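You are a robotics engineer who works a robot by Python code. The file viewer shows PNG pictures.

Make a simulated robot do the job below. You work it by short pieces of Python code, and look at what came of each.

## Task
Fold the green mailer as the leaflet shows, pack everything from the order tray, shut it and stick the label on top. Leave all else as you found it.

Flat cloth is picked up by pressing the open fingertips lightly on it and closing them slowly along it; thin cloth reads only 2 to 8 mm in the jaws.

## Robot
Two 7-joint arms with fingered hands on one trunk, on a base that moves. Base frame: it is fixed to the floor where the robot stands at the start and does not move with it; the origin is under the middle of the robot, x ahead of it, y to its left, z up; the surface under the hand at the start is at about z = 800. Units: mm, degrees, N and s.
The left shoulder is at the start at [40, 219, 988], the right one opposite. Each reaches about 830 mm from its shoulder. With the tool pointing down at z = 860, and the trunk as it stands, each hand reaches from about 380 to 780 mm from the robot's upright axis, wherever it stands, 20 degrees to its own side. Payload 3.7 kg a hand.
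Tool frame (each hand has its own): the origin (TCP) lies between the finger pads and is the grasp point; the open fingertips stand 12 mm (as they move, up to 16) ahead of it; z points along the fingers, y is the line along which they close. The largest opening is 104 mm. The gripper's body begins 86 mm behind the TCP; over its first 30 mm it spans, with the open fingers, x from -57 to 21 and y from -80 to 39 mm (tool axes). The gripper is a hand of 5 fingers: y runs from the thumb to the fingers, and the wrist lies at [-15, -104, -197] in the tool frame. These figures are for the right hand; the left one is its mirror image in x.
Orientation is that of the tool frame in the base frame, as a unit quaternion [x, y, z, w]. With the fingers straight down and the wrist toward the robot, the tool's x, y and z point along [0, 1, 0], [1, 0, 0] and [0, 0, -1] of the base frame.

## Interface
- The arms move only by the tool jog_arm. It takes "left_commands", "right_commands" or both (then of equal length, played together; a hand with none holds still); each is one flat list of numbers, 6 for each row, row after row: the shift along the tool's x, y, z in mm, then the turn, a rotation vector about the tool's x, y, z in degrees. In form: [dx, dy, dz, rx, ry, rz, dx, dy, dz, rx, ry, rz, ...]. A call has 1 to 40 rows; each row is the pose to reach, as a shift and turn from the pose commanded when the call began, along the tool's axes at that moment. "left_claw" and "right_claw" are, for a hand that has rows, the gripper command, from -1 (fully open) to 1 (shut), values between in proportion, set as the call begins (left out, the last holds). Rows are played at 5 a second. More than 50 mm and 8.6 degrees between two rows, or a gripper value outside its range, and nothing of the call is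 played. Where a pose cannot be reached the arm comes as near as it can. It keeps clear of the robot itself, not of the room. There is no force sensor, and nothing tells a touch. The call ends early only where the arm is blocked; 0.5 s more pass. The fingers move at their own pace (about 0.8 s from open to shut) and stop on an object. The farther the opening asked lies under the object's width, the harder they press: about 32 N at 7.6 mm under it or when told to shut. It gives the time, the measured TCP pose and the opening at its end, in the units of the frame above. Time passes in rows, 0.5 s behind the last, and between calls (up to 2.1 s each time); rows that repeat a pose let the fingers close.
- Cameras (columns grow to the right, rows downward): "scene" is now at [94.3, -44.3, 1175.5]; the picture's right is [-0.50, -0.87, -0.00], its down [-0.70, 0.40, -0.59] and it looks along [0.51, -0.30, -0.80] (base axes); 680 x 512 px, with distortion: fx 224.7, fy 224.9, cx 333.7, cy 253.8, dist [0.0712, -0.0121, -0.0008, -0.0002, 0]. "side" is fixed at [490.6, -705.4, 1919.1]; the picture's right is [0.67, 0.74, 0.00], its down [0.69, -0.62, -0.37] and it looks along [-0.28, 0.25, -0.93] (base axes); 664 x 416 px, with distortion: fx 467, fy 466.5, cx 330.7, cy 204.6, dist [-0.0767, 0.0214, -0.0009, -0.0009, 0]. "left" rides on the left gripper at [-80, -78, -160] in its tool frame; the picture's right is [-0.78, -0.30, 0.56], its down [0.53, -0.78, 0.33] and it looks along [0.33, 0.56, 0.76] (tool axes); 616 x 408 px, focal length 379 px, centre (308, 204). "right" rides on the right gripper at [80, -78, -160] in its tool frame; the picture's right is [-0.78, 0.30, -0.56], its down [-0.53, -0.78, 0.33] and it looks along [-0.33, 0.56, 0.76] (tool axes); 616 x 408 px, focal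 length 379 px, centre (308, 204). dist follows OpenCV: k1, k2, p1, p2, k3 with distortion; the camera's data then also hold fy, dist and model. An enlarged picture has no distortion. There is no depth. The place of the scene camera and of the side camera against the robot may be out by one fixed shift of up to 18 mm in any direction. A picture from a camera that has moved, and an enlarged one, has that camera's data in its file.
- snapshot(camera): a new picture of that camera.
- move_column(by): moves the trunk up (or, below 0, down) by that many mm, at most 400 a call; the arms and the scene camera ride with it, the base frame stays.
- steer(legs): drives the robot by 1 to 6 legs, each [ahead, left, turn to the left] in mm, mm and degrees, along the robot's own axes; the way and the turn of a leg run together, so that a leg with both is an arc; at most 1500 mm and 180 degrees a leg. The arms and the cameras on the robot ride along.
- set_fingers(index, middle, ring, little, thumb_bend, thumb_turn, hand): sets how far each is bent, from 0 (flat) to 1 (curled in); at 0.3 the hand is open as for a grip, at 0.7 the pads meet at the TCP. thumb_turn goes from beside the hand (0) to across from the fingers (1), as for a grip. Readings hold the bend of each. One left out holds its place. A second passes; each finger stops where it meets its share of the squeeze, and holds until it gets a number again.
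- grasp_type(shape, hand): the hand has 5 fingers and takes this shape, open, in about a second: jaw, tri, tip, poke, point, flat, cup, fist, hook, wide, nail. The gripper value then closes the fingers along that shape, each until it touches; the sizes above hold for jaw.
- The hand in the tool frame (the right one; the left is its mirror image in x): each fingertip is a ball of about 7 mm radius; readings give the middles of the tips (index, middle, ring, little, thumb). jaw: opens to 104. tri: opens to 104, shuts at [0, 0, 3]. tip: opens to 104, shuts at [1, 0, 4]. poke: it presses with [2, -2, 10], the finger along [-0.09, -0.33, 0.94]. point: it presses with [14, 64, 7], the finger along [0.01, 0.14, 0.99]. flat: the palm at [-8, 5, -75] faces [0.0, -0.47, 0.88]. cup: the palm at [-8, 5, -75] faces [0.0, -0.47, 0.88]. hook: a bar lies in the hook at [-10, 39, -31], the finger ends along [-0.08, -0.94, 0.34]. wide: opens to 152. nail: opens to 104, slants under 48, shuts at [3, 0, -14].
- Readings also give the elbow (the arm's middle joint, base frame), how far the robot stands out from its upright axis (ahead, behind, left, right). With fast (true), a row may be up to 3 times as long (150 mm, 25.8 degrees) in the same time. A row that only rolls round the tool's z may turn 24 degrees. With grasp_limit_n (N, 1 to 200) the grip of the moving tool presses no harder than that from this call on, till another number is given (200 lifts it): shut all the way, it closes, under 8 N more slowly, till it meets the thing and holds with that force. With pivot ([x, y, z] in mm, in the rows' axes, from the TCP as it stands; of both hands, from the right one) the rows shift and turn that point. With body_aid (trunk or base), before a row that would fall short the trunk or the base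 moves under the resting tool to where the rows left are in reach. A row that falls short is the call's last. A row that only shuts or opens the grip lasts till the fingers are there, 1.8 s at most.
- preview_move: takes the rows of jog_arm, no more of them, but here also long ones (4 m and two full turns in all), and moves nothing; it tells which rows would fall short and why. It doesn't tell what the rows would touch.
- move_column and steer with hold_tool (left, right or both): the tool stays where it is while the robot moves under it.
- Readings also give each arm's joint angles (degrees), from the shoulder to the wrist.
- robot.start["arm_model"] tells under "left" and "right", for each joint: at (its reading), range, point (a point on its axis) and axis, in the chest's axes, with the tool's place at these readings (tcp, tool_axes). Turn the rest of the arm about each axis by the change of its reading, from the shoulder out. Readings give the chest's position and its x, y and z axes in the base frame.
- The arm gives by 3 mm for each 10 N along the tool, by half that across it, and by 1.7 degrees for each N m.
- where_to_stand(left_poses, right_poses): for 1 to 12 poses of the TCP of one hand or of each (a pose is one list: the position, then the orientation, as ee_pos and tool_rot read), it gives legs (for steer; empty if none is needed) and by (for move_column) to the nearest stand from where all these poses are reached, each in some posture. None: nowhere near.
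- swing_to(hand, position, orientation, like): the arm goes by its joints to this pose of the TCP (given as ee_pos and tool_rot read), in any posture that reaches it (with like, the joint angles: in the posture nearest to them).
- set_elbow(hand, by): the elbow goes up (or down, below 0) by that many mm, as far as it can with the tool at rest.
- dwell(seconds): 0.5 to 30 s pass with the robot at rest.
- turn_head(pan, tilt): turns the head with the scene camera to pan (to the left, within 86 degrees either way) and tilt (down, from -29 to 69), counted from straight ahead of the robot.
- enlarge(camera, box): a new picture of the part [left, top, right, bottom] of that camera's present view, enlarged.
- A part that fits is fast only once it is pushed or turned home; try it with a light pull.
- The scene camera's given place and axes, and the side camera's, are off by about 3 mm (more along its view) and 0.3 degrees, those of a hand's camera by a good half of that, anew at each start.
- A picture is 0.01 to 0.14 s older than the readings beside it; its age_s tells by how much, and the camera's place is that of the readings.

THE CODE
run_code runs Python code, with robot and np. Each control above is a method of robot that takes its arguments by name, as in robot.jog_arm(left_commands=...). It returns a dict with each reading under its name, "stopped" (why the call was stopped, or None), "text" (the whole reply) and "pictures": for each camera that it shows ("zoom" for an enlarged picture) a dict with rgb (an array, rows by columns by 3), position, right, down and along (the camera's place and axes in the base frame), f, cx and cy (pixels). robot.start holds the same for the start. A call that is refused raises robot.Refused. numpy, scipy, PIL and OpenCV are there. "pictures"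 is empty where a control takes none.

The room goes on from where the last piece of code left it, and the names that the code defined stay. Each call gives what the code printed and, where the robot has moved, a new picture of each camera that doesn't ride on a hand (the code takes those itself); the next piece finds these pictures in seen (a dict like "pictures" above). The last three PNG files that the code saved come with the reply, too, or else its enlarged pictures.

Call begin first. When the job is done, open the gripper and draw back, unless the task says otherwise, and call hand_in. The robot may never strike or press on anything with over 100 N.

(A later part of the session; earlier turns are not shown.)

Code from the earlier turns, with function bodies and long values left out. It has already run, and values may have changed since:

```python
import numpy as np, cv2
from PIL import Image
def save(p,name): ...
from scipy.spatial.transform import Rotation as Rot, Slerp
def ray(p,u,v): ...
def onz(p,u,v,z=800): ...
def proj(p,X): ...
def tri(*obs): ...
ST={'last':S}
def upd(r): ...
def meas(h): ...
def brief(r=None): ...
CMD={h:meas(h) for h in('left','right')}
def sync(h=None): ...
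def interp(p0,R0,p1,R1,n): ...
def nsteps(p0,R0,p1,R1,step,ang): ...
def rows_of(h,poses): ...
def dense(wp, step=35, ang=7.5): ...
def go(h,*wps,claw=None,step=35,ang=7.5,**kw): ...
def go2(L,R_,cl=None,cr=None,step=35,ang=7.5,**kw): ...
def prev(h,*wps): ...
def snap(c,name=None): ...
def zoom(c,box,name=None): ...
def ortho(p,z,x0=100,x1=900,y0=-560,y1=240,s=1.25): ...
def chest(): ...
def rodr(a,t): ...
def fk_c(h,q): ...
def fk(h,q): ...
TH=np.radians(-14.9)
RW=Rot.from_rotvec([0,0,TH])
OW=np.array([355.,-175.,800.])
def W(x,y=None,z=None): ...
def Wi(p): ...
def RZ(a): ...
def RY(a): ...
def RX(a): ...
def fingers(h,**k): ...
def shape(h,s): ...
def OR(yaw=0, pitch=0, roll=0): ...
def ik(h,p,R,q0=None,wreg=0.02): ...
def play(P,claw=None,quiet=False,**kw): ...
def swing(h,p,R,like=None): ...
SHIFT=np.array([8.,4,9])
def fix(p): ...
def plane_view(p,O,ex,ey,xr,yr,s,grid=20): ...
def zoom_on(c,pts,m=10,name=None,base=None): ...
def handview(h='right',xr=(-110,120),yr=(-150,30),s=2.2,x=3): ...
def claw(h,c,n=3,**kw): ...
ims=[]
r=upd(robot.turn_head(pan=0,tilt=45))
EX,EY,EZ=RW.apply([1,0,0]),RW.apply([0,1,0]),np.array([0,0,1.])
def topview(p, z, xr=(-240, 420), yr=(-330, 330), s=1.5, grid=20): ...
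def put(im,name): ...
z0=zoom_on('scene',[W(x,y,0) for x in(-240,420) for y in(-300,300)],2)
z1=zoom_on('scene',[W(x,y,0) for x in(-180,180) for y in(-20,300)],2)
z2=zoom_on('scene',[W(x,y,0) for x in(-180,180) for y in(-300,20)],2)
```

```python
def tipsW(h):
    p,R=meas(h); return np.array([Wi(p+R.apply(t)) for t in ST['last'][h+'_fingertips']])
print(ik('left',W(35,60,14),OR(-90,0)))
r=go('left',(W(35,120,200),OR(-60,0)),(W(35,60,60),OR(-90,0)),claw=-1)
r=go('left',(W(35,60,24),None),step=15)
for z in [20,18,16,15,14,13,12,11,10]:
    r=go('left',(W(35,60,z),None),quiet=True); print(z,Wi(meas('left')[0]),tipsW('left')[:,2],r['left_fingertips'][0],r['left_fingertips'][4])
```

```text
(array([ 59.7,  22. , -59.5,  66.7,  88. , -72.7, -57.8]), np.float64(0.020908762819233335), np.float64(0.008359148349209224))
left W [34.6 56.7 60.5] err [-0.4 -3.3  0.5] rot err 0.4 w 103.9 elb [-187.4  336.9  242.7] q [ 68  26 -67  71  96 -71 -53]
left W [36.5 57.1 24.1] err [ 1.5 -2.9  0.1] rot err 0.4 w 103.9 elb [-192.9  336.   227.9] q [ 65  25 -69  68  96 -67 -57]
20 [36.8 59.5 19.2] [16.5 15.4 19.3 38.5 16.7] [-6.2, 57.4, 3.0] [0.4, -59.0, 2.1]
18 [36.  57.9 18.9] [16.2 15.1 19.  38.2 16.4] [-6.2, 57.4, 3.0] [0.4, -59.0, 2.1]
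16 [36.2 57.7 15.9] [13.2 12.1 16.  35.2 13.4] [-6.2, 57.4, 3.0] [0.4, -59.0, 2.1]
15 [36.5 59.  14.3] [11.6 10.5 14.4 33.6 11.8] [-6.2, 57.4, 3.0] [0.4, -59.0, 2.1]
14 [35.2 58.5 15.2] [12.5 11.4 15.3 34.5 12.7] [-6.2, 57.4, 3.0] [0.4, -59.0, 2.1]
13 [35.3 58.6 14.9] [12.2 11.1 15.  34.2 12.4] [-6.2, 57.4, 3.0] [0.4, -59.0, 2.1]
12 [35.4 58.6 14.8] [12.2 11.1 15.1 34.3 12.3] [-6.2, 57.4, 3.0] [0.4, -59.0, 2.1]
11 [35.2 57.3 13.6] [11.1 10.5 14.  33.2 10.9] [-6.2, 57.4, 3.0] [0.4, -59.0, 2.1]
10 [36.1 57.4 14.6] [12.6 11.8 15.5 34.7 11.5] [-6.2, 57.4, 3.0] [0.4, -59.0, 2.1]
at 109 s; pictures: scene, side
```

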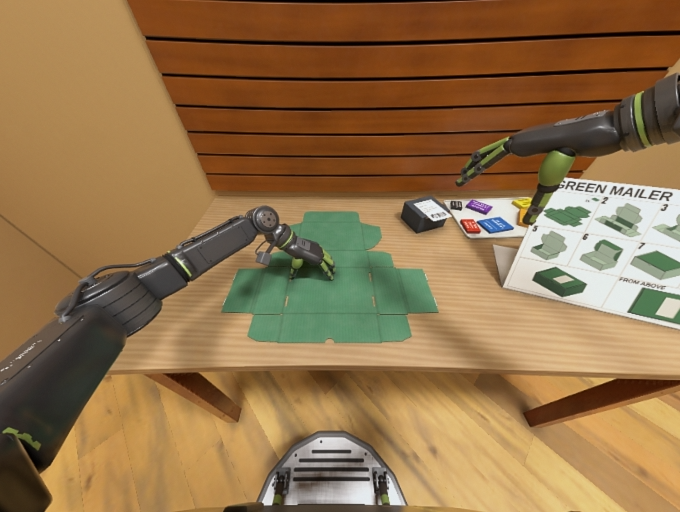

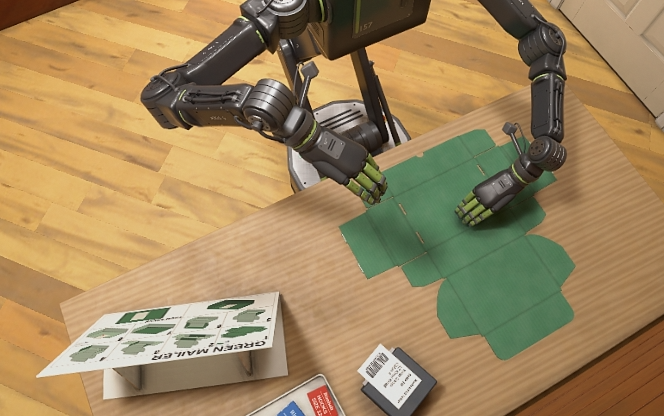

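```python
def soft(h,k=0.5):
    p,R=CMD[h]; pm,Rm=meas(h); CMD[h]=(p+k*(pm-p), R*Rot.from_rotvec(k*(R.inv()*Rm).as_rotvec()))
def gof(h,*wps,**kw):
    r=go(h,*wps,**kw); soft(h); return r
def shovel(h):
    shape(h,'nail'); claw(h,0.4,6)
    r=fingers(h,index=0,middle=0,ring=0,little=0); r=upd(robot.dwell(seconds=0.6))
    print(r[h+'_fingertips'],r[h+'_bend']); return np.array(r[h+'_fingertips'][4])
TT={}
TT['right']=shovel('right')
def at(t,R,pw): return (W(pw)-R.apply(t),R)   # pose that puts tool point t at W point pw
R0=OR(0,0)
print(ik('right',*at(TT['right'],R0,(-175,-60,10))))
r=gof('right',at(TT['right'],R0,(-180,-120,150)))
r=gof('right',at(TT['right'],R0,(-180,-70,30)))
print(tipsW('right'), r['right_fingertips'])
```

```text
[[10.6, 82.8, -14.7], [-9.9, 47.9, -6.8], [-27.2, 36.9, -12.8], [-42.0, 28.2, -24.4], [2.3, -24.0, -14.5]] [0.15, 0.42, 0.51, 0.6, 0.5, 1.0]
(array([  41.5,   30.7,  -78.6,  129.8,   10.3, -100.1,   81.9]), np.float64(0.013134305714678439), np.float64(0.007389769277826582))
>> ['right hand out of reach, approached as far as the arm can: row 7 (row 7: joint 4 at its end (1 is at the shoulder); short by 24.0 mm and 3.0 degrees)']
STOPPED None
right W [-129.8 -153.5  175.8] err [ 26.2 -31.2  40.3] rot err 8.9 w 106.1 elb [-269.6 -471.3  314.2] q [ 78  56 -70 144  56 -91  75]
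Traceback (most recent call last):
  File "code20", line 15, in <module>
    r=gof('right',at(TT['right'],R0,(-180,-120,150)))
  File "code20", line 5, in gof
    r=go(h,*wps,**kw); soft(h); return r
  File "code4", line 44, in go
    return play(dense({h:list(wps)},step,ang),{h:claw},**kw)
  File "code14", line 21, in play
    if not ST['ok']: raise RuntimeError('move fell short')
                     ^^^^^^^^^^^^^^^^^^^^^^^^^^^^^^^^^^^^^
RuntimeError: move fell short
at 117 s; pictures: scene, side
```

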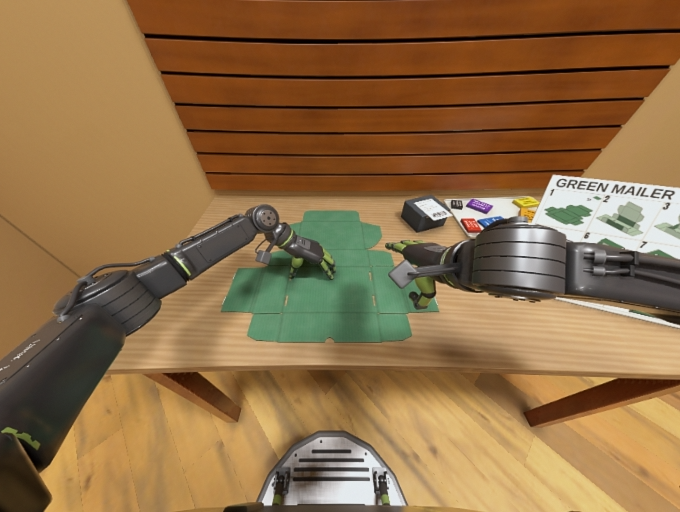

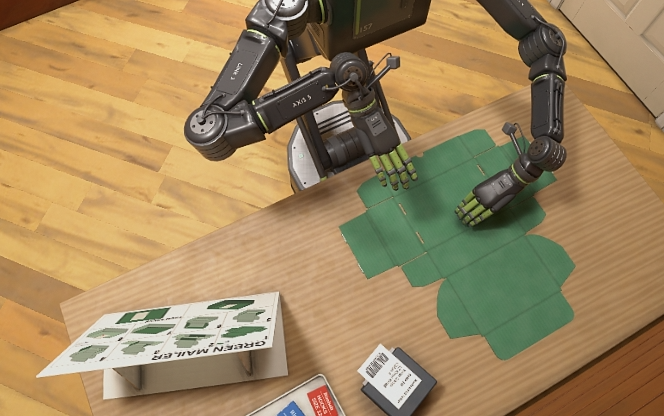

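```python
def base_to(x,y,hd=0):
    # robot axis to W(x,y), heading hd (deg) in W
    bx,by,bh=ST['last']['robot x, y, heading']; t=W(x,y,0)
    d=RZ(-bh).apply([t[0]-bx,t[1]-by,0]); turn=(np.degrees(TH)+hd-bh)
    legs=[[float(d[0]),float(d[1]),0]]
    if abs(turn)>0.7: legs.append([0,0,float(turn)])
    r=upd(robot.steer(legs=legs)); sync(); b=r['robot x, y, heading']
    print('base W',Wi([b[0],b[1],800])[:2],b[2]-np.degrees(TH),r['stopped'],[l for l in r['text'].split('\n') if 'bump' in l]); return r
def setf(h,tol=0.06,n=4,**k):
    names=['index','middle','ring','little','thumb_bend','thumb_turn']
    for i in range(n):
        r=fingers(h,**k)
        if all(abs(r[h+'_bend'][names.index(a)]-v)<tol for a,v in k.items()): break
    return r
print(ST['last']['right_bend'],ST['last']['right_fingertips'])
r=gof('left',(W(35,60,60),None))
b=ST['last']['robot x, y, heading']; print(Wi([b[0],b[1],800]))
base_to(-560,0)
r=setf('right',index=0,middle=0,ring=0,little=0); print(r['right_bend'],r['right_fingertips'])
TT['right']=np.array(r['right_fingertips'][4])
r=gof('left',(W(35,65,40),OR(-90,0)))
r=gof('left',(W(35,65,22),None)); r=go('left',(W(35,65,11),None),step=5)
R0=OR(0,0)
r=gof('right',at(TT['right'],R0,(-180,-70,100)))
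r=gof('right',at(TT['right'],R0,(-180,-70,30)))
print(tipsW('right'), r['right_fingertips'])
```

```text
[0.0, 0.07, 0.1, 0.1, 0.44, 1.0] [[11.8, 95.9, -25.7], [-11.6, 96.8, -11.9], [-32.1, 86.9, -15.8], [-50.2, 71.3, -32.1], [2.3, -24.0, -14.5]]
left W [34.8 58.6 60.8] err [-0.2 -1.4  0.8] rot err 0.3 w 103.9 elb [-187.6  340.9  249. ] q [ 68  26 -69  71  97 -70 -53]
[-503.1    0.2    0. ]
base W [-562.7   -5.6] -0.09999999999999787 None []
[0.0, 0.0, 0.0, 0.0, 0.41, 1.0] [[11.8, 95.9, -25.7], [-10.4, 106.6, -19.9], [-33.8, 97.9, -23.5], [-53.5, 76.2, -37.5], [2.3, -24.0, -14.5]]
left W [35.5 67.2 38.7] err [ 0.5  2.2 -1.3] rot err 0.3 w 104.0 elb [-225.3  285.6  256.1] q [ 70  15 -67  45  98 -74 -70]
left W [33.8 64.3 22.5] err [-1.2 -0.7  0.5] rot err 0.1 w 104.0 elb [-225.1  278.4  245.1] q [ 69  14 -66  43  98 -72 -71]
left W [36.6 64.5 13.6] err [ 1.6 -0.5  2.6] rot err 0.6 w 103.3 elb [-223.5  273.2  240.3] q [ 68  13 -66  40  98 -72 -74]
right W [-153.5  -74.3   85.7] err [ 2.5 -2.   0.2] rot err 0.1 w 106.0 elb [-261.6 -381.8  255. ] q [ 70  34 -83 129  36 -98  89]
right W [-157.5  -73.8   15.6] err [-1.5 -1.5  0.1] rot err 0.1 w 106.0 elb [-279.7 -380.1  220.1] q [ 62  34 -89 125  25 -91  90]
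[[ -61.6  -61.8   41.3]
 [ -50.9  -84.    35.5]
 [ -59.6 -107.4   39.1]
 [ -81.2 -127.1   53.1]
 [-181.5  -71.5   30.1]] [[11.8, 95.9, -25.7], [-10.4, 106.6, -19.9], [-33.8, 97.9, -23.5], [-53.5, 76.2, -37.5], [2.3, -24.0, -14.5]]
at 126 s; pictures: scene, side
```

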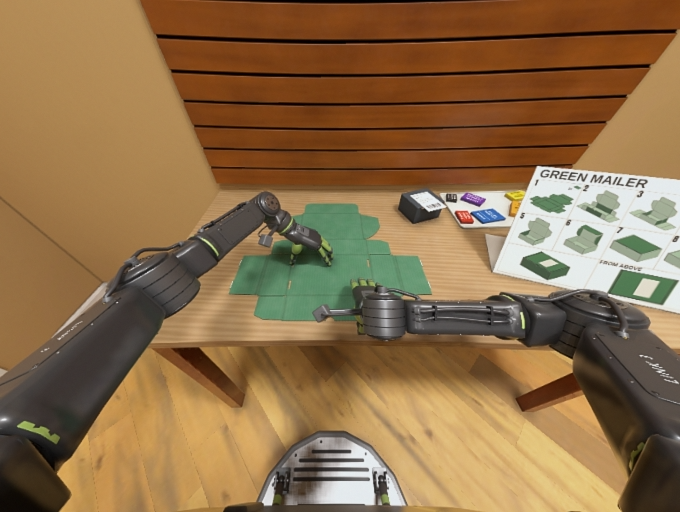

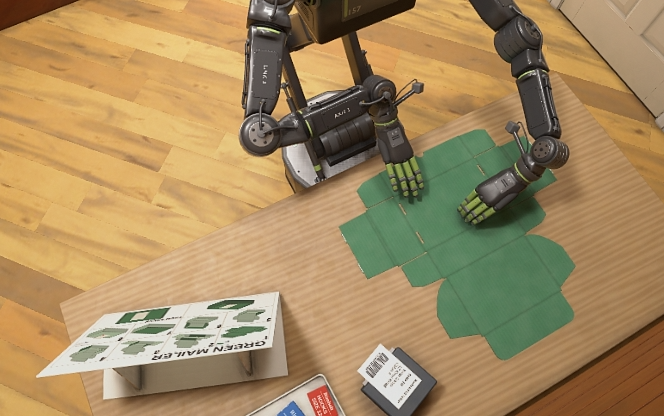

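```python
R0=OR(0,3)
t=TT['right']
r=gof('right',at(t,R0,(-176,-70,16)))
for z in [12,10,9,8]:
    r=go('right',at(t,R0,(-176,-70,z)),quiet=True); print(z,tipsW('right')[4],r['right_fingertips'][4])
for x in [-170,-167,-165,-163]:
    r=go('right',at(t,R0,(x,-70,8.5)),quiet=True); print(x,tipsW('right')[4],r['right_fingertips'][4])
p=snap('right','a.png')
z=zoom_on('right',[W(x,y,z) for x in(-190,-140) for y in(-100,-40) for z in (0,20)],2,'b.png',base=p)
```

```text
right W [-152.1  -71.9    1.6] err [-0.8  0.4 -1.2] rot err 0.1 w 106.0 elb [-280.  -378.5  213.1] q [ 61  34 -92 124  19 -90  92]
12 [-175.9  -70.9   12.7] [2.3, -24.0, -14.5]
10 [-174.7  -69.3    9.6] [2.3, -24.0, -14.5]
9 [-174.7  -69.3    9.6] [2.3, -24.0, -14.5]
8 [-175.4  -69.4    8.1] [2.3, -24.0, -14.5]
-170 [-169.4  -68.8    9.2] [2.3, -24.0, -14.5]
-167 [-166.3  -70.     9.8] [2.3, -24.0, -14.5]
-165 [-164.2  -68.     9.3] [2.3, -24.0, -14.5]
-163 [-163.7  -69.2    9.6] [1.2, -24.6, -14.4]
at 131 s; pictures: scene, side, a.png, b.png
```

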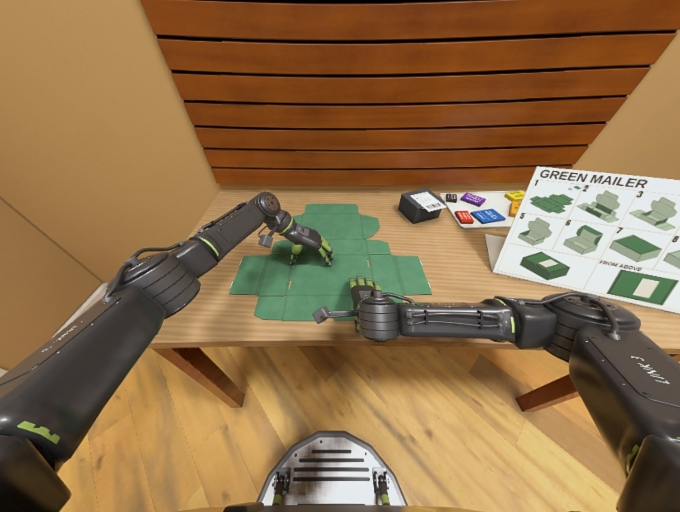

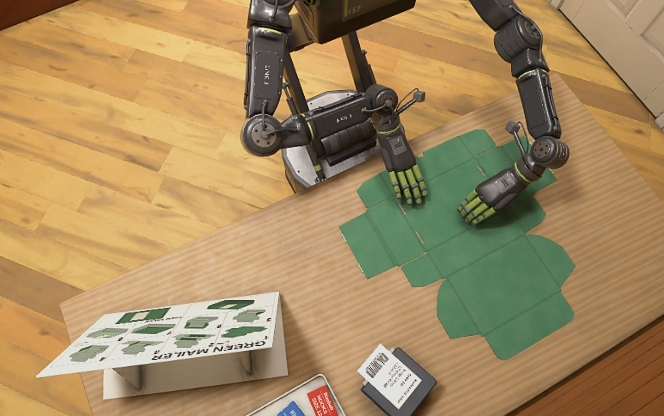

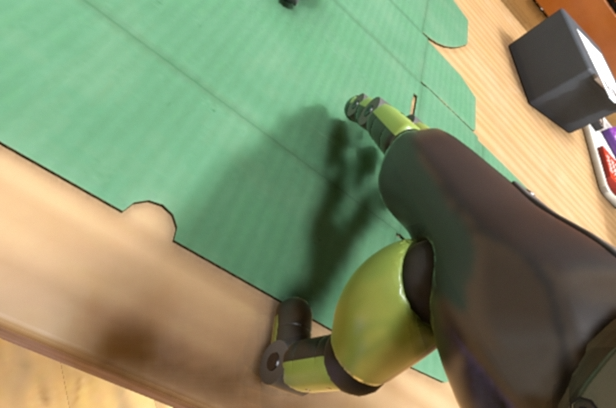

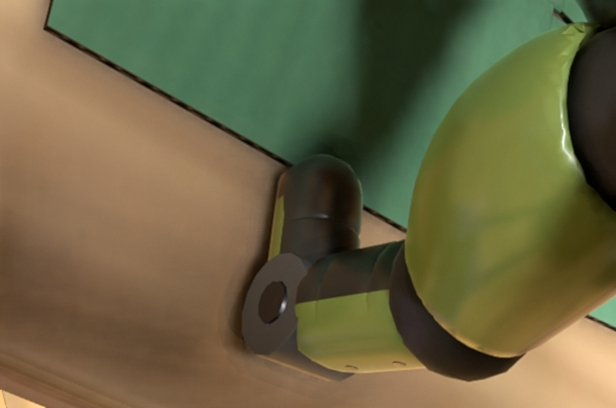

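```python
r=go('right',at(t,R0,(-161,-70,9)),quiet=True); print(tipsW('right')[4],r['right_fingertips'][4])
r=go('right',*[at(t,R0,(x,-70,z)) for x,z in[(-161,11),(-161,14),(-160.5,18),(-159.5,23),(-158,28)]],quiet=True); print(tipsW('right')[4],r['right_fingertips'][4])
p=snap('right','a.png'); p2=snap('left','b.png')
```

```text
[-162.8  -70.6    9.1] [1.3, -25.7, -14.1]
[-157.6  -70.    30.1] [1.8, -24.1, -15.0]
at 133 s; pictures: scene, side, a.png, b.png
```

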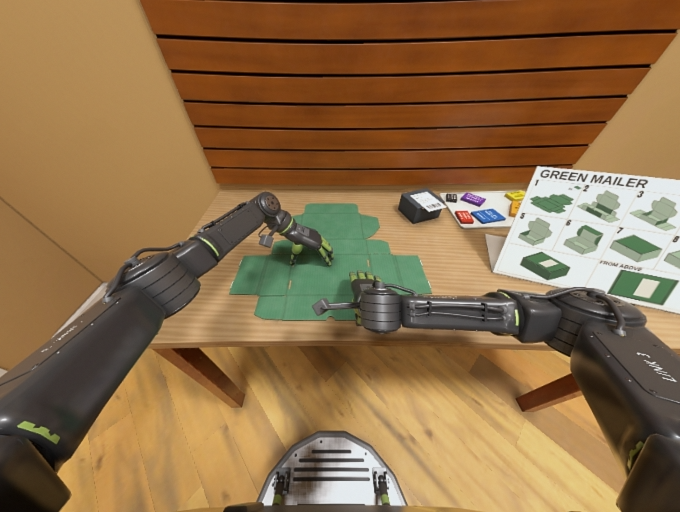

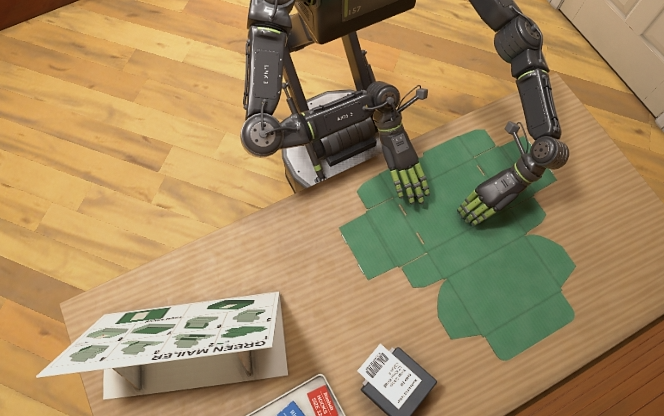

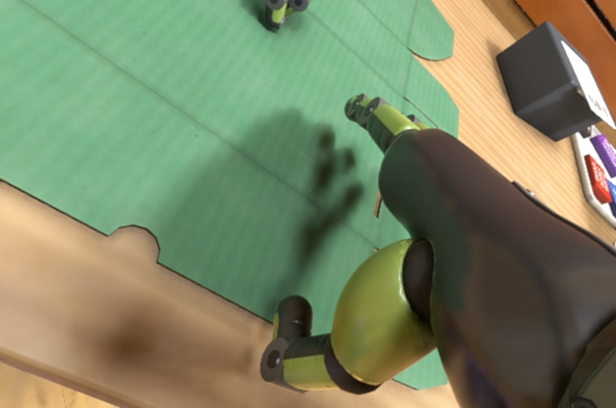

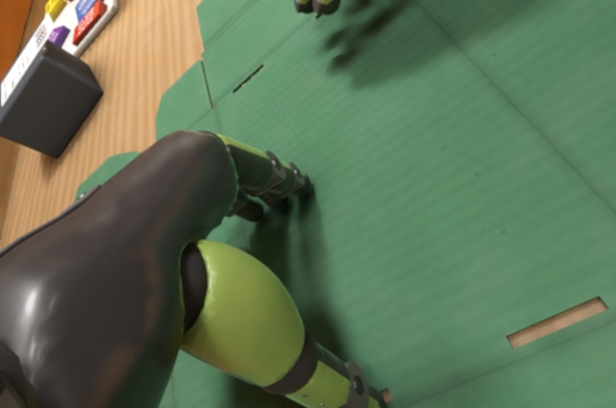

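```python
soft('right')
r=gof('right',at(t,R0,(-174,-70,28)),at(t,R0,(-174,-70,15)))
r=go('left',(W(35,65,9),None),step=5)
r=go('right',at(t,R0,(-174,-70,7.5)),at(t,R0,(-165,-70,7.5)),step=4,quiet=True); print(tipsW('right')[4],r['right_fingertips'][4])
ims=[]
box=[170,230,400,383]
for x,z in [(-161,7.5),(-157,7.5),(-157,10),(-157,13),(-157,17),(-156,21)]:
    r=go('right',at(t,R0,(x,-70,z)),quiet=True); print((x,z),tipsW('right')[4],r['right_fingertips'][4],tipsW('left')[4])
    ims.append(zoom('right',box)['rgb'])
put(np.vstack([np.hstack(ims[:3]),np.hstack(ims[3:])]).astype(np.uint8),'a.png')
```

```text
right W [-148.9  -73.     1.9] err [ 0.4 -0.7  0.1] rot err 0.2 w 105.9 elb [-281.  -378.8  212.6] q [ 61  34 -92 123  20 -89  91]
left W [37.6 64.7 12.6] err [ 2.6 -0.3  3.6] rot err 1.1 w 103.8 elb [-223.9  275.9  243.6] q [ 68  13 -66  40  98 -72 -74]
[-164.2  -70.8    7.9] [1.8, -24.1, -15.0]
(-161, 7.5) [-163.1  -70.1    7.8] [1.0, -26.4, -14.4] [ 37.7 123.6  10. ]
(-157, 7.5) [-160.4  -68.8    7.9] [1.6, -27.1, -14.2] [ 37.5 122.4  10.4]
(-157, 10) [-160.3  -68.5    8.5] [1.6, -27.1, -14.2] [ 37.9 122.6  10.4]
(-157, 13) [-159.9  -69.2   12.7] [1.6, -27.1, -14.2] [ 38.  122.4  10.2]
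(-157, 17) [-160.8  -68.9   16.7] [1.6, -27.1, -14.2] [ 37.6 123.8  11.5]
(-156, 21) [-156.5  -69.7   21.8] [2.1, -24.2, -15.8] [ 37.8 123.7  11.5]
at 140 s; pictures: scene, side, a.png
```

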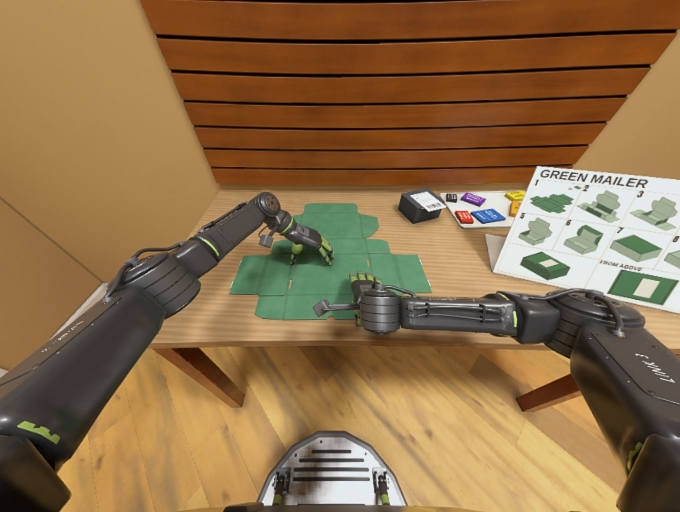

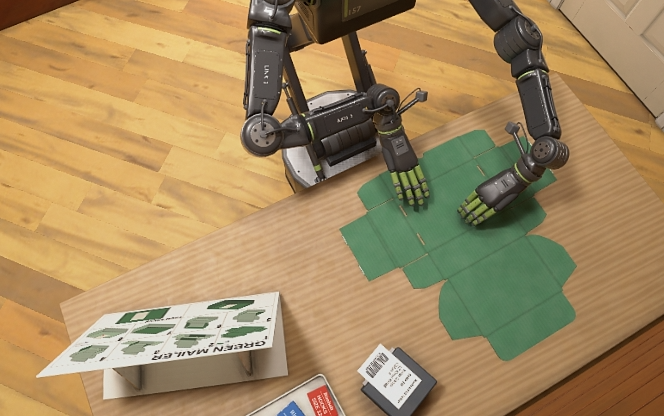

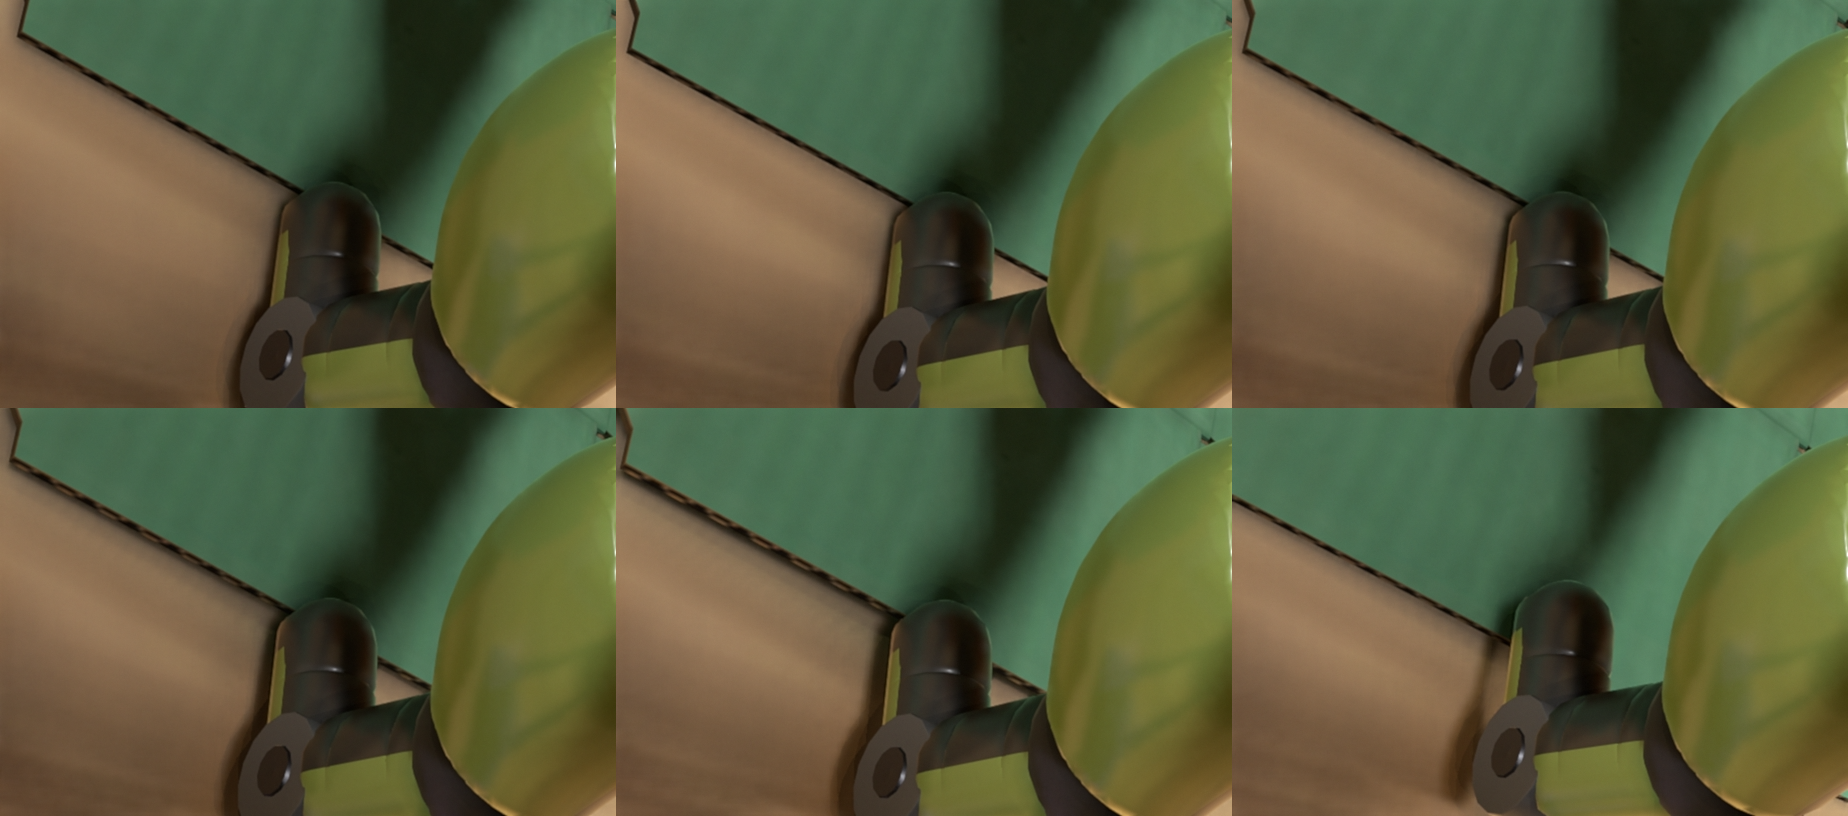

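```python
soft('right')
r=gof('right',at(t,R0,(-174,-70,22)),at(t,R0,(-174,-70,14)))
r=go('right',at(t,R0,(-174,-70,7.5)),at(t,R0,(-165,-70,7.5)),step=4,quiet=True); print(tipsW('right')[4],r['right_fingertips'][4])
ims=[zoom('right',box)['rgb']]
for x,z in [(-161,7.5),(-158,7.5),(-155,7.5)]:
    r=go('right',at(t,R0,(x,-70,z)),quiet=True); print((x,z),tipsW('right')[4],r['right_fingertips'][4],tipsW('left')[4])
    ims.append(zoom('right',box)['rgb'])
put(np.vstack([np.hstack(ims[:2]),np.hstack(ims[2:])]).astype(np.uint8),'a.png')
z0=zoom_on('scene',[W(x,y,0) for x in(-240,420) for y in(-300,300)],2)
put(topview(z0,3),'b.png')
```

```text
right W [-149.6  -71.4    2.2] err [-0.3  0.9  1.4] rot err 0.2 w 106.2 elb [-279.1 -377.1  211.4] q [ 61  34 -92 123  20 -89  91]
[-164.5  -69.6    9.9] [2.1, -24.2, -15.8]
(-161, 7.5) [-161.5  -70.     8.8] [2.1, -24.2, -15.8] [ 38.4 123.   10.8]
(-158, 7.5) [-159.6  -70.5    7.9] [0.9, -25.7, -14.6] [ 38.1 123.   10.9]
(-155, 7.5) [-160.6  -70.     6.4] [1.1, -27.4, -13.8] [ 37.9 123.   10.9]
at 144 s; pictures: scene, side, a.png, b.png
```

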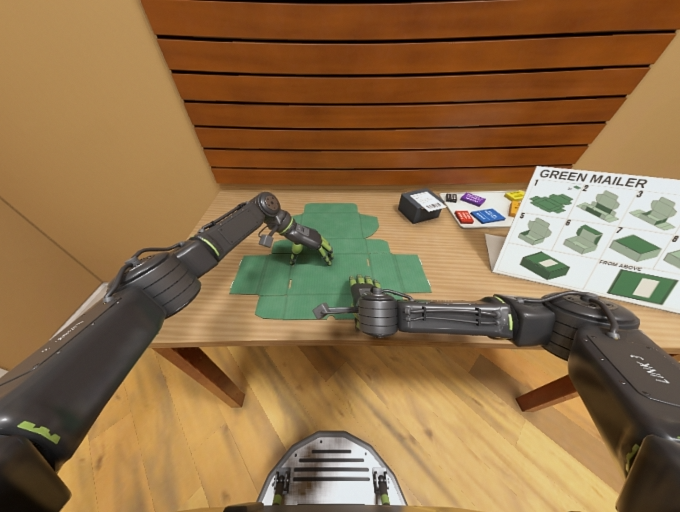

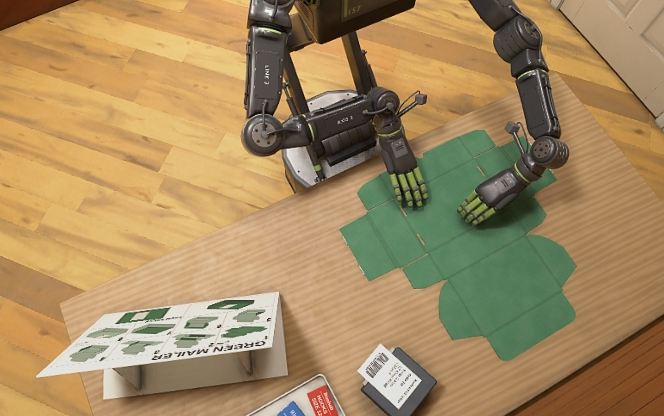

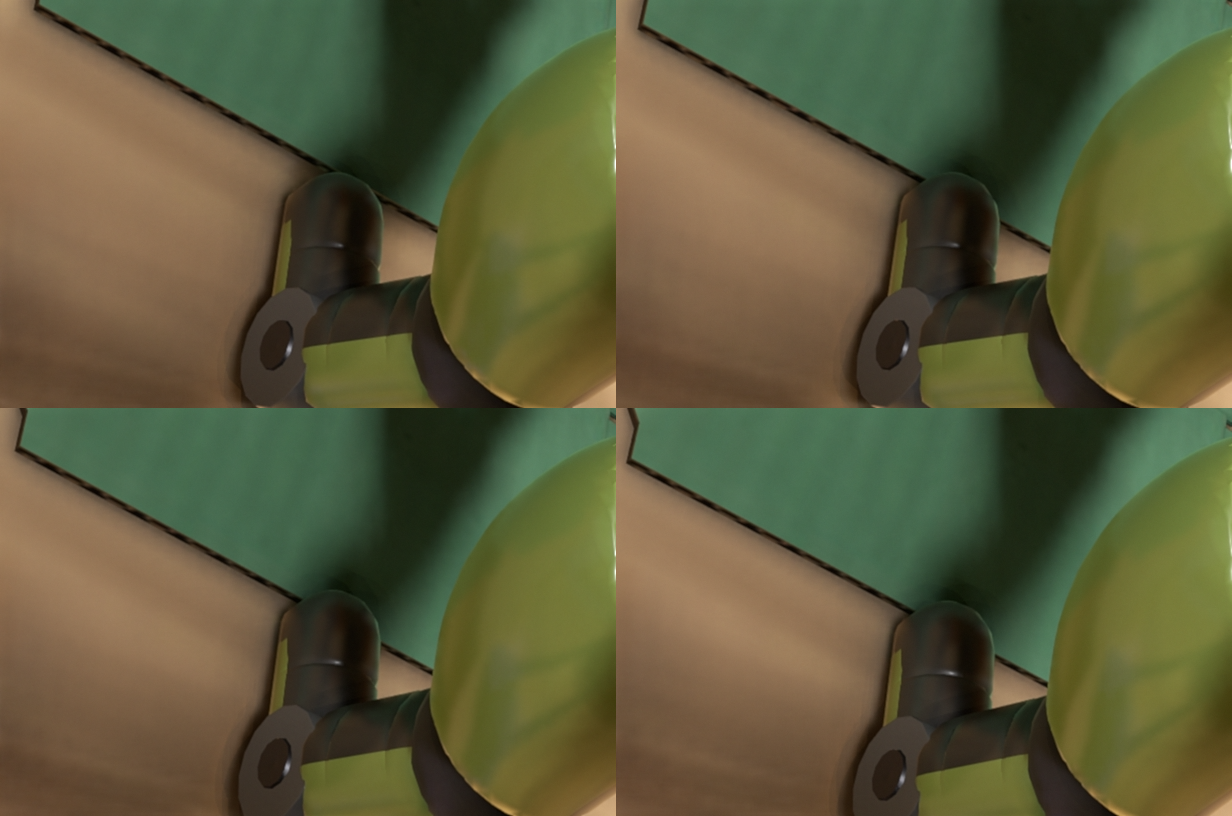

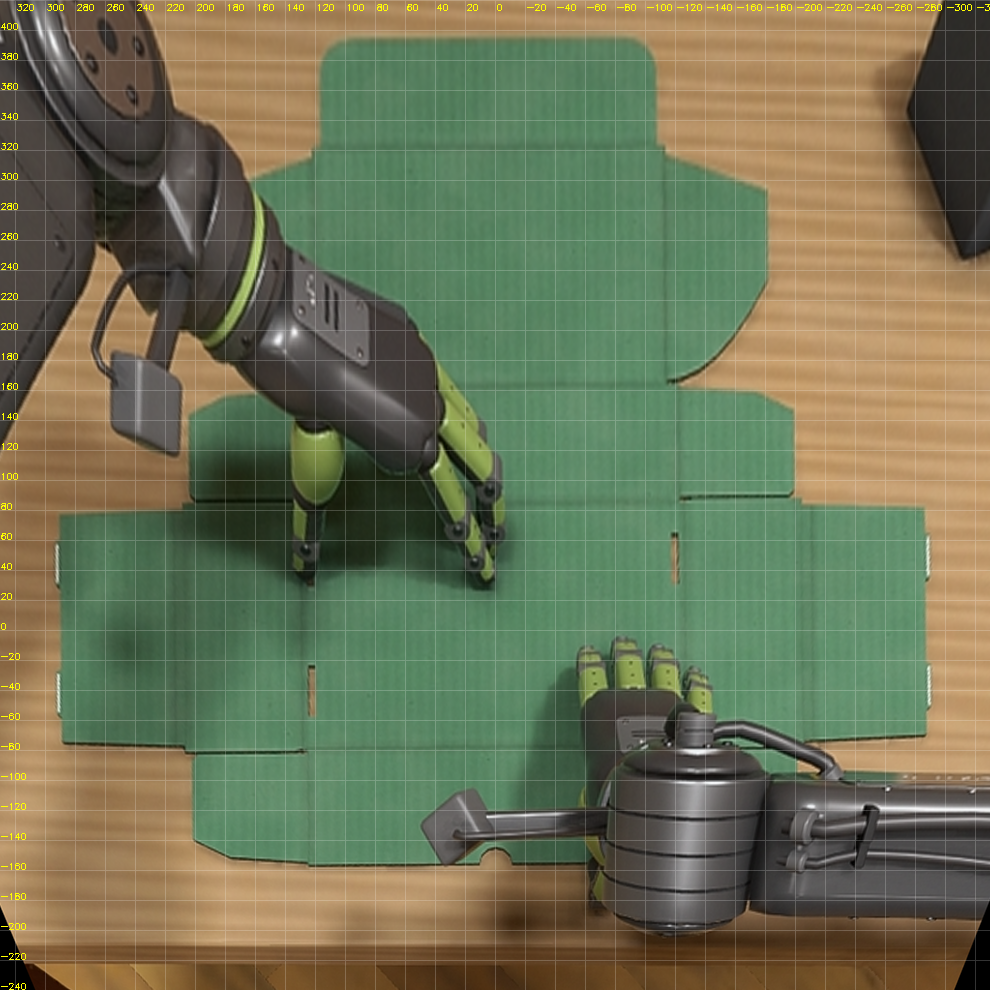

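```python
r=go('right',at(t,R0,(-172,-70,9)),at(t,R0,(-174,-70,30)),step=8)
r=gof('right',at(t,OR(30,10),(-190,-200,110)))
r=go('left',(W(35,65,12),None),step=5)
r=go('left',(W(-10,65,12),None),step=6)
z0=zoom_on('scene',[W(x,y,0) for x in(-280,420) for y in(-300,300)],2)
put(topview(z0,3,(-280,380)),'b.png')
```

```text
right W [-148.5  -72.3   16.7] err [ 0.8 -0.  -0.1] rot err 0.5 w 106.1 elb [-277.2 -380.6  219.5] q [ 62  34 -91 124  21 -91  91]
right W [-167.6 -189.5  102.2] err [-1.4 -0.6  2.3] rot err 0.5 w 106.1 elb [-421.8 -522.4  321.2] q [ 73  75 -90 138  41 -47  50]
left W [38.3 64.  14.3] err [ 3.3 -1.   2.3] rot err 0.9 w 103.7 elb [-224.8  272.4  244. ] q [ 68  13 -66  40  98 -72 -74]
left W [-7.4 62.2 14.6] err [ 2.6 -2.8  2.6] rot err 0.8 w 103.7 elb [-248.   323.6  228.1] q [ 65  23 -68  62  97 -68 -62]
at 151 s; pictures: scene, side, b.png
```

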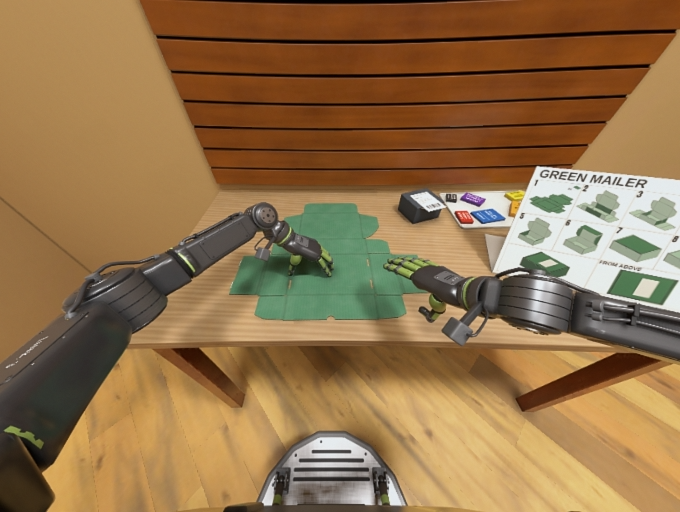

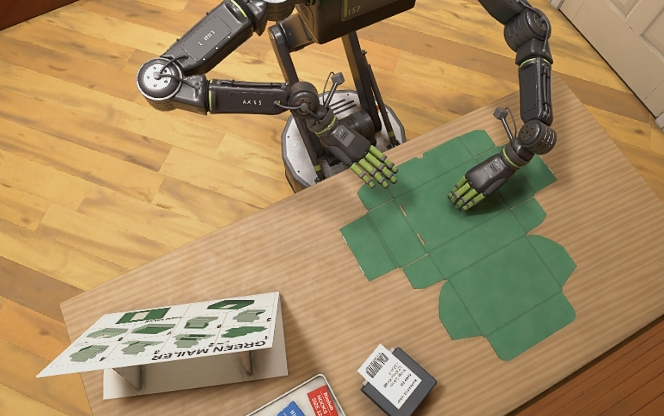

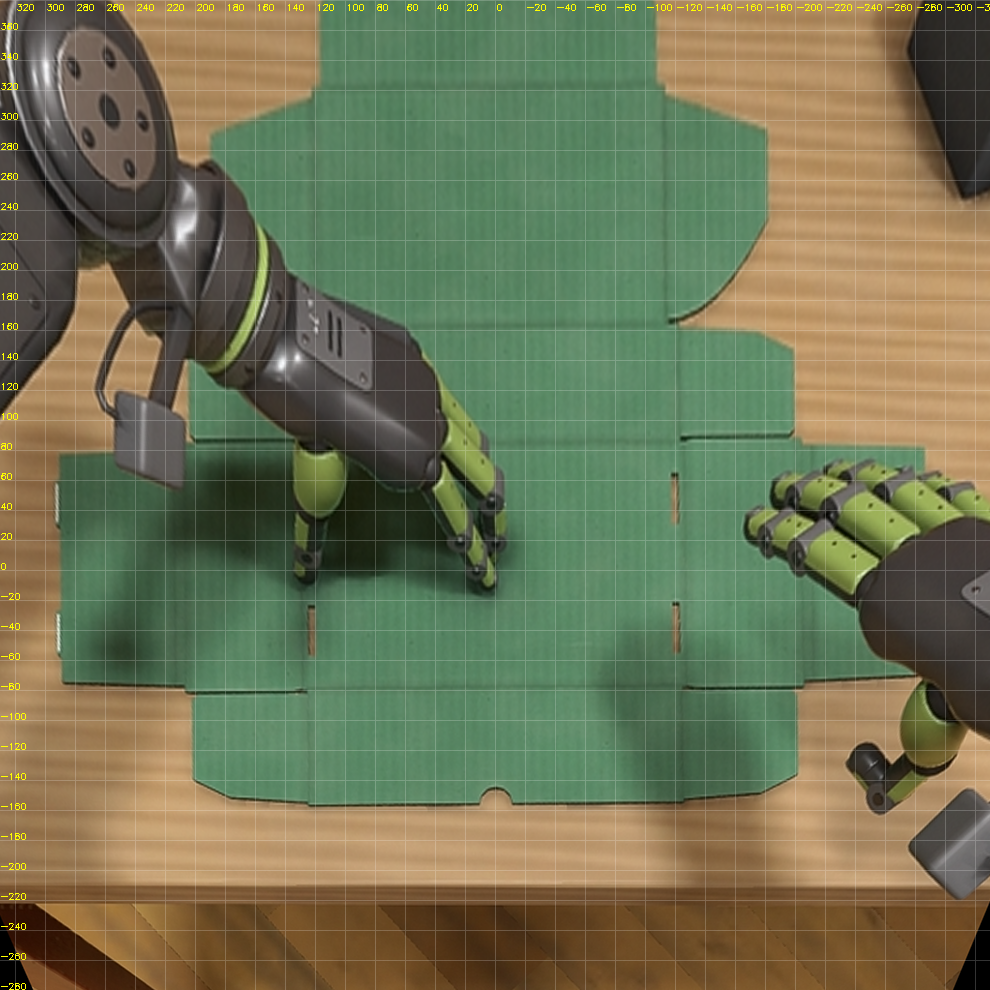

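```python
r=gof('left',(W(-10,65,70),None))
shape('left','flat'); upd(robot.dwell(seconds=1))
r=setf('left',index=0.3,middle=0.3,ring=0.3,little=0.3); print(r['left_fingertips'])
tm=np.array(r['left_fingertips'][1])
RL=OR(-70,25)
r=gof('left',at(tm,RL,(60,0,50)))
r=gof('left',at(tm,RL,(60,0,20)))
for z in [13,10,8,6]:
    r=go('left',at(tm,RL,(60,0,z)),quiet=True); print(z,tipsW('left')[:3,2],r['left_fingertips'][:2])
r=go('left',at(tm,RL,(20,0,6)),step=6)
z0=zoom_on('scene',[W(x,y,0) for x in(-280,420) for y in(-300,300)],2)
put(topview(z0,3,(-280,380)),'b.png')
```

```text
left W [-9.3 63.1 68. ] err [ 0.7 -1.9 -2. ] rot err 0.1 w 103.7 elb [-240.8  329.7  249.5] q [ 69  24 -67  66  97 -72 -56]
[[-6.4, 57.7, 3.4], [10.7, 65.4, 4.0], [27.2, 60.1, -0.6], [46.9, 56.3, -17.6], [-42.0, 56.2, -46.2]]
left W [30.2 52.5 26.9] err [ 1.1 -1.1  0.9] rot err 0.4 w 46.9 elb [-285.5  348.7  179. ] q [ 52  28 -55  65 107 -48 -64]
left W [30.1 52.8 -3.9] err [ 1.  -0.8  0.1] rot err 0.3 w 46.9 elb [-286.9  337.8  171.4] q [ 50  25 -54  61 108 -48 -70]
13 [10.7 11.7 15.4] [[-6.4, 57.7, 3.4], [10.7, 59.2, 3.0]]
10 [ 9.  10.4 14. ] [[-5.9, 57.9, 3.8], [11.0, 60.0, 3.3]]
8 [11.1 11.2 14.1] [[-6.2, 58.8, 2.0], [10.9, 59.5, 2.3]]
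6 [ 8.   9.3 15. ] [[-4.7, 54.1, 4.3], [10.8, 57.8, 4.6]]
left W [ -8.5  53.8 -13.4] err [2.4 0.2 4.6] rot err 0.7 w 47.7 elb [-316.5  366.1  154.6] q [ 44  30 -54  72 105 -44 -66]
at 162 s; pictures: scene, side, b.png
```

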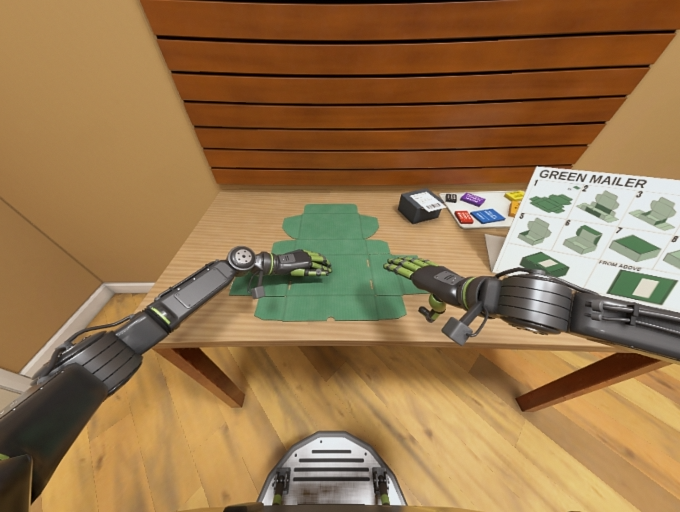

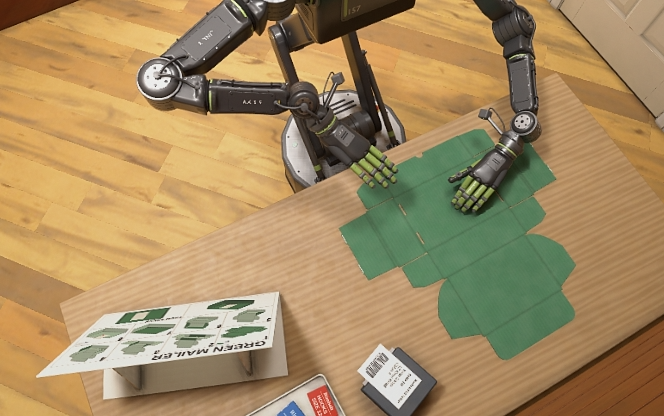

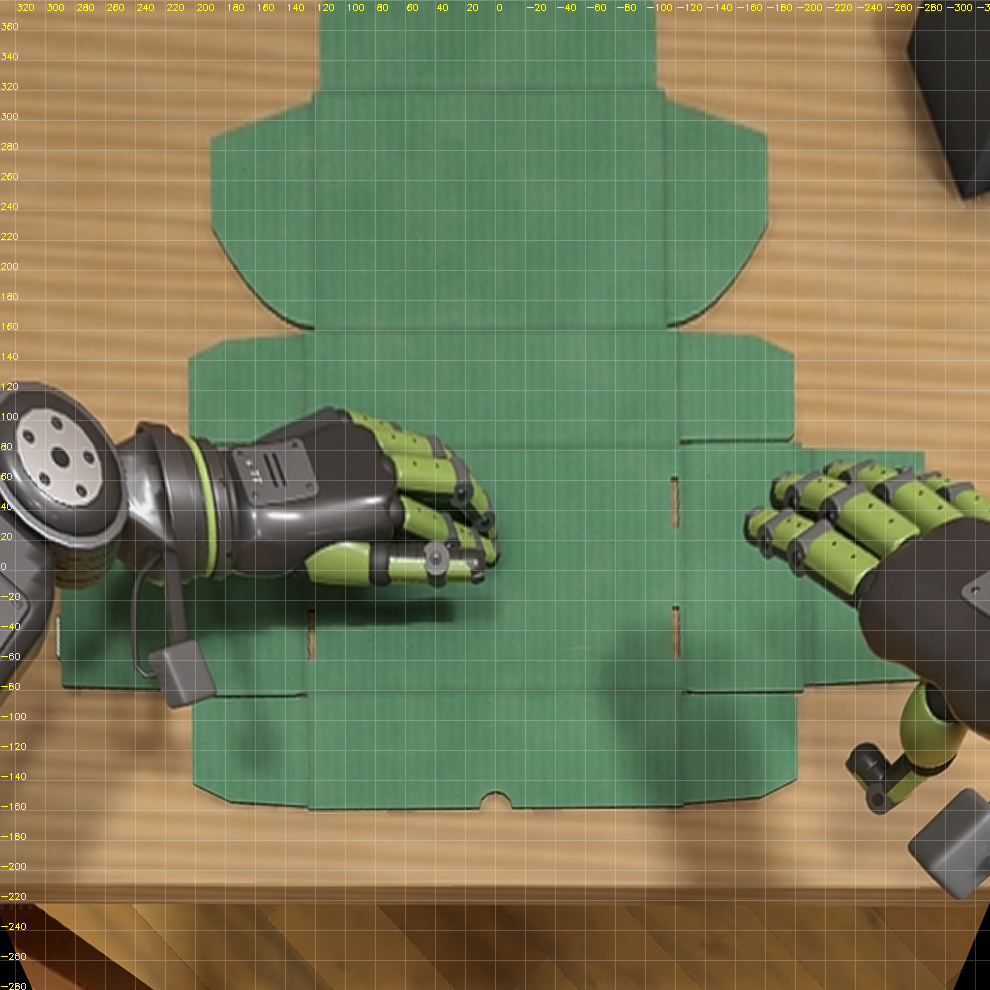

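```python
r=gof('left',at(tm,RL,(20,0,80)))
def shape2(s,wait=1.0):
    shape('left',s); shape('right',s); r=upd(robot.dwell(seconds=wait)); print(r['left_fingertips'],r['right_fingertips']); return r
base_to(-500,0)
r=shape2('poke',1.5)
def tip(h,i=0): return np.array(ST['last'][h+'_fingertips'][i],float)
tl,tr=tip('left'),tip('right')
RL,RR=OR(-30,10),OR(30,10)
def go2f(L,R_,**kw):
    r=go2(L,R_,**kw); soft('left'); soft('right'); return r
print(ik('left',*at(tl,RL,(100,245,9))),ik('right',*at(tr,RR,(100,-245,9))))
print(ik('left',*at(tl,RL,(-10,245,9))),ik('right',*at(tr,RR,(-10,-245,9))))
r=go2f([at(tl,RL,(100,247,80))],[at(tr,RR,(100,-243,80))])
r=go2f([at(tl,RL,(100,247,20))],[at(tr,RR,(100,-243,20))])
print(tipsW('left')[0],tipsW('right')[0],tip('left'),tip('right'))
```

```text
left W [-11.   55.3  55. ] err [-0.1  1.7 -1. ] rot err 0.4 w 46.4 elb [-305.   386.2  188.7] q [ 51  35 -56  82 102 -45 -52]
base W [-489.5    0.3] -0.09999999999999787 None []
[[-3.6, -7.2, -0.2], [8.9, -3.6, -47.3], [24.9, -7.1, -54.6], [37.6, -10.1, -62.2], [-15.2, 1.6, -35.0]] [[1.4, 2.2, 3.0], [-9.7, -4.5, -46.2], [-24.9, -7.3, -55.8], [-36.9, -9.0, -61.5], [6.0, -2.7, -41.0]]
(array([ 46.8,  45.2, -51.5,  81. ,  65.2, -43. ,  -6.2]), np.float64(0.008578199734205096), np.float64(0.006144618487380077)) (array([ 67.7,  53.2, -86.7,  82.9,  76.8, -27. ,   2. ]), np.float64(0.020953594156674367), np.float64(0.011824403956215472))
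(array([ 22.8,  55. , -34.4, 108.1,  53.2, -46.7,   5.9]), np.float64(0.012487534840614128), np.float64(0.00786857882886966)) (array([ 70.1,  68.8, -97.5, 109.2,  48.1, -24.2,  33.4]), np.float64(0.006960609990187317), np.float64(0.004106870443757078))
left W [108.1 245.5  81.3] err [ 0.2 -1.1  0.2] rot err 0.3 w 0.0 elb [-271.5  455.3  246.7] q [ 58  51 -59  87  70 -46   0]
right W [  97.5 -246.7   85. ] err [-0.9 -1.2  2.4] rot err 0.3 w 0.0 elb [-265.5 -466.9  312. ] q [ 78  57 -90  90  79 -34   6]
left W [108.6 247.   19.8] err [ 0.7  0.5 -1.3] rot err 0.3 w 0.0 elb [-271.3  450.6  227.8] q [ 54  49 -62  82  69 -39  -2]
right W [  98.9 -247.    23.7] err [ 0.6 -1.4  1.1] rot err 0.7 w 0.0 elb [-261.7 -460.7  289.8] q [ 73  54 -93  85  77 -26   5]
[100.7 247.4  18.7] [ 100.6 -244.4   21.1] [-3.6 -7.2 -0.2] [1.4 2.2 3. ]
at 172 s; pictures: scene, side
```

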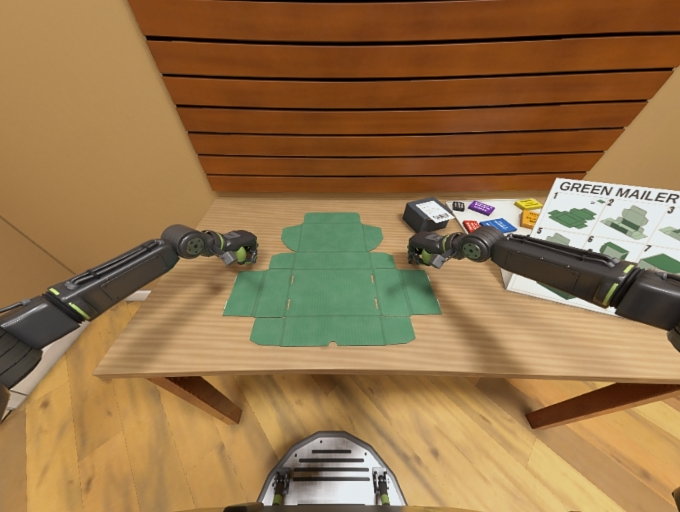

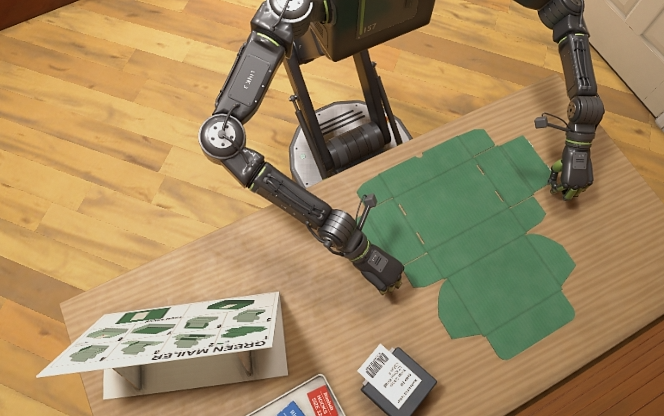

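```python
for z in [12,10,8,7]:
    r=go2([at(tl,RL,(100,247,z))],[at(tr,RR,(100,-243,z))],quiet=True); print(z,tipsW('left')[0],tipsW('right')[0])
r=go2([at(tl,RL,(50,247,7.5))],[at(tr,RR,(50,-243,7.5))],step=6)
z0=zoom_on('scene',[W(x,y,0) for x in(-280,420) for y in(-300,300)],2)
put(topview(z0,3,(-280,380)),'b.png')
```

```text
12 [100.2 246.5  12.4] [  99.6 -242.6   13.3]
10 [ 99.7 247.1  10.1] [ 100.4 -240.9    9.5]
8 [ 98.4 247.4   9.2] [ 100.2 -242.9    7.4]
7 [ 99.6 246.3   8.7] [  99.2 -242.9    8. ]
left W [ 56.9 246.2  10.2] err [-1.1 -0.3  1.6] rot err 0.3 w 0.0 elb [-310.7  477.8  225.9] q [ 47  56 -62  95  61 -37   8]
right W [  47.2 -245.    10.2] err [-1.2  0.6  0.1] rot err 0.2 w 0.0 elb [-291.3 -481.   287.2] q [ 68  60 -91  96  62 -25  19]
at 178 s; pictures: scene, side, b.png
```

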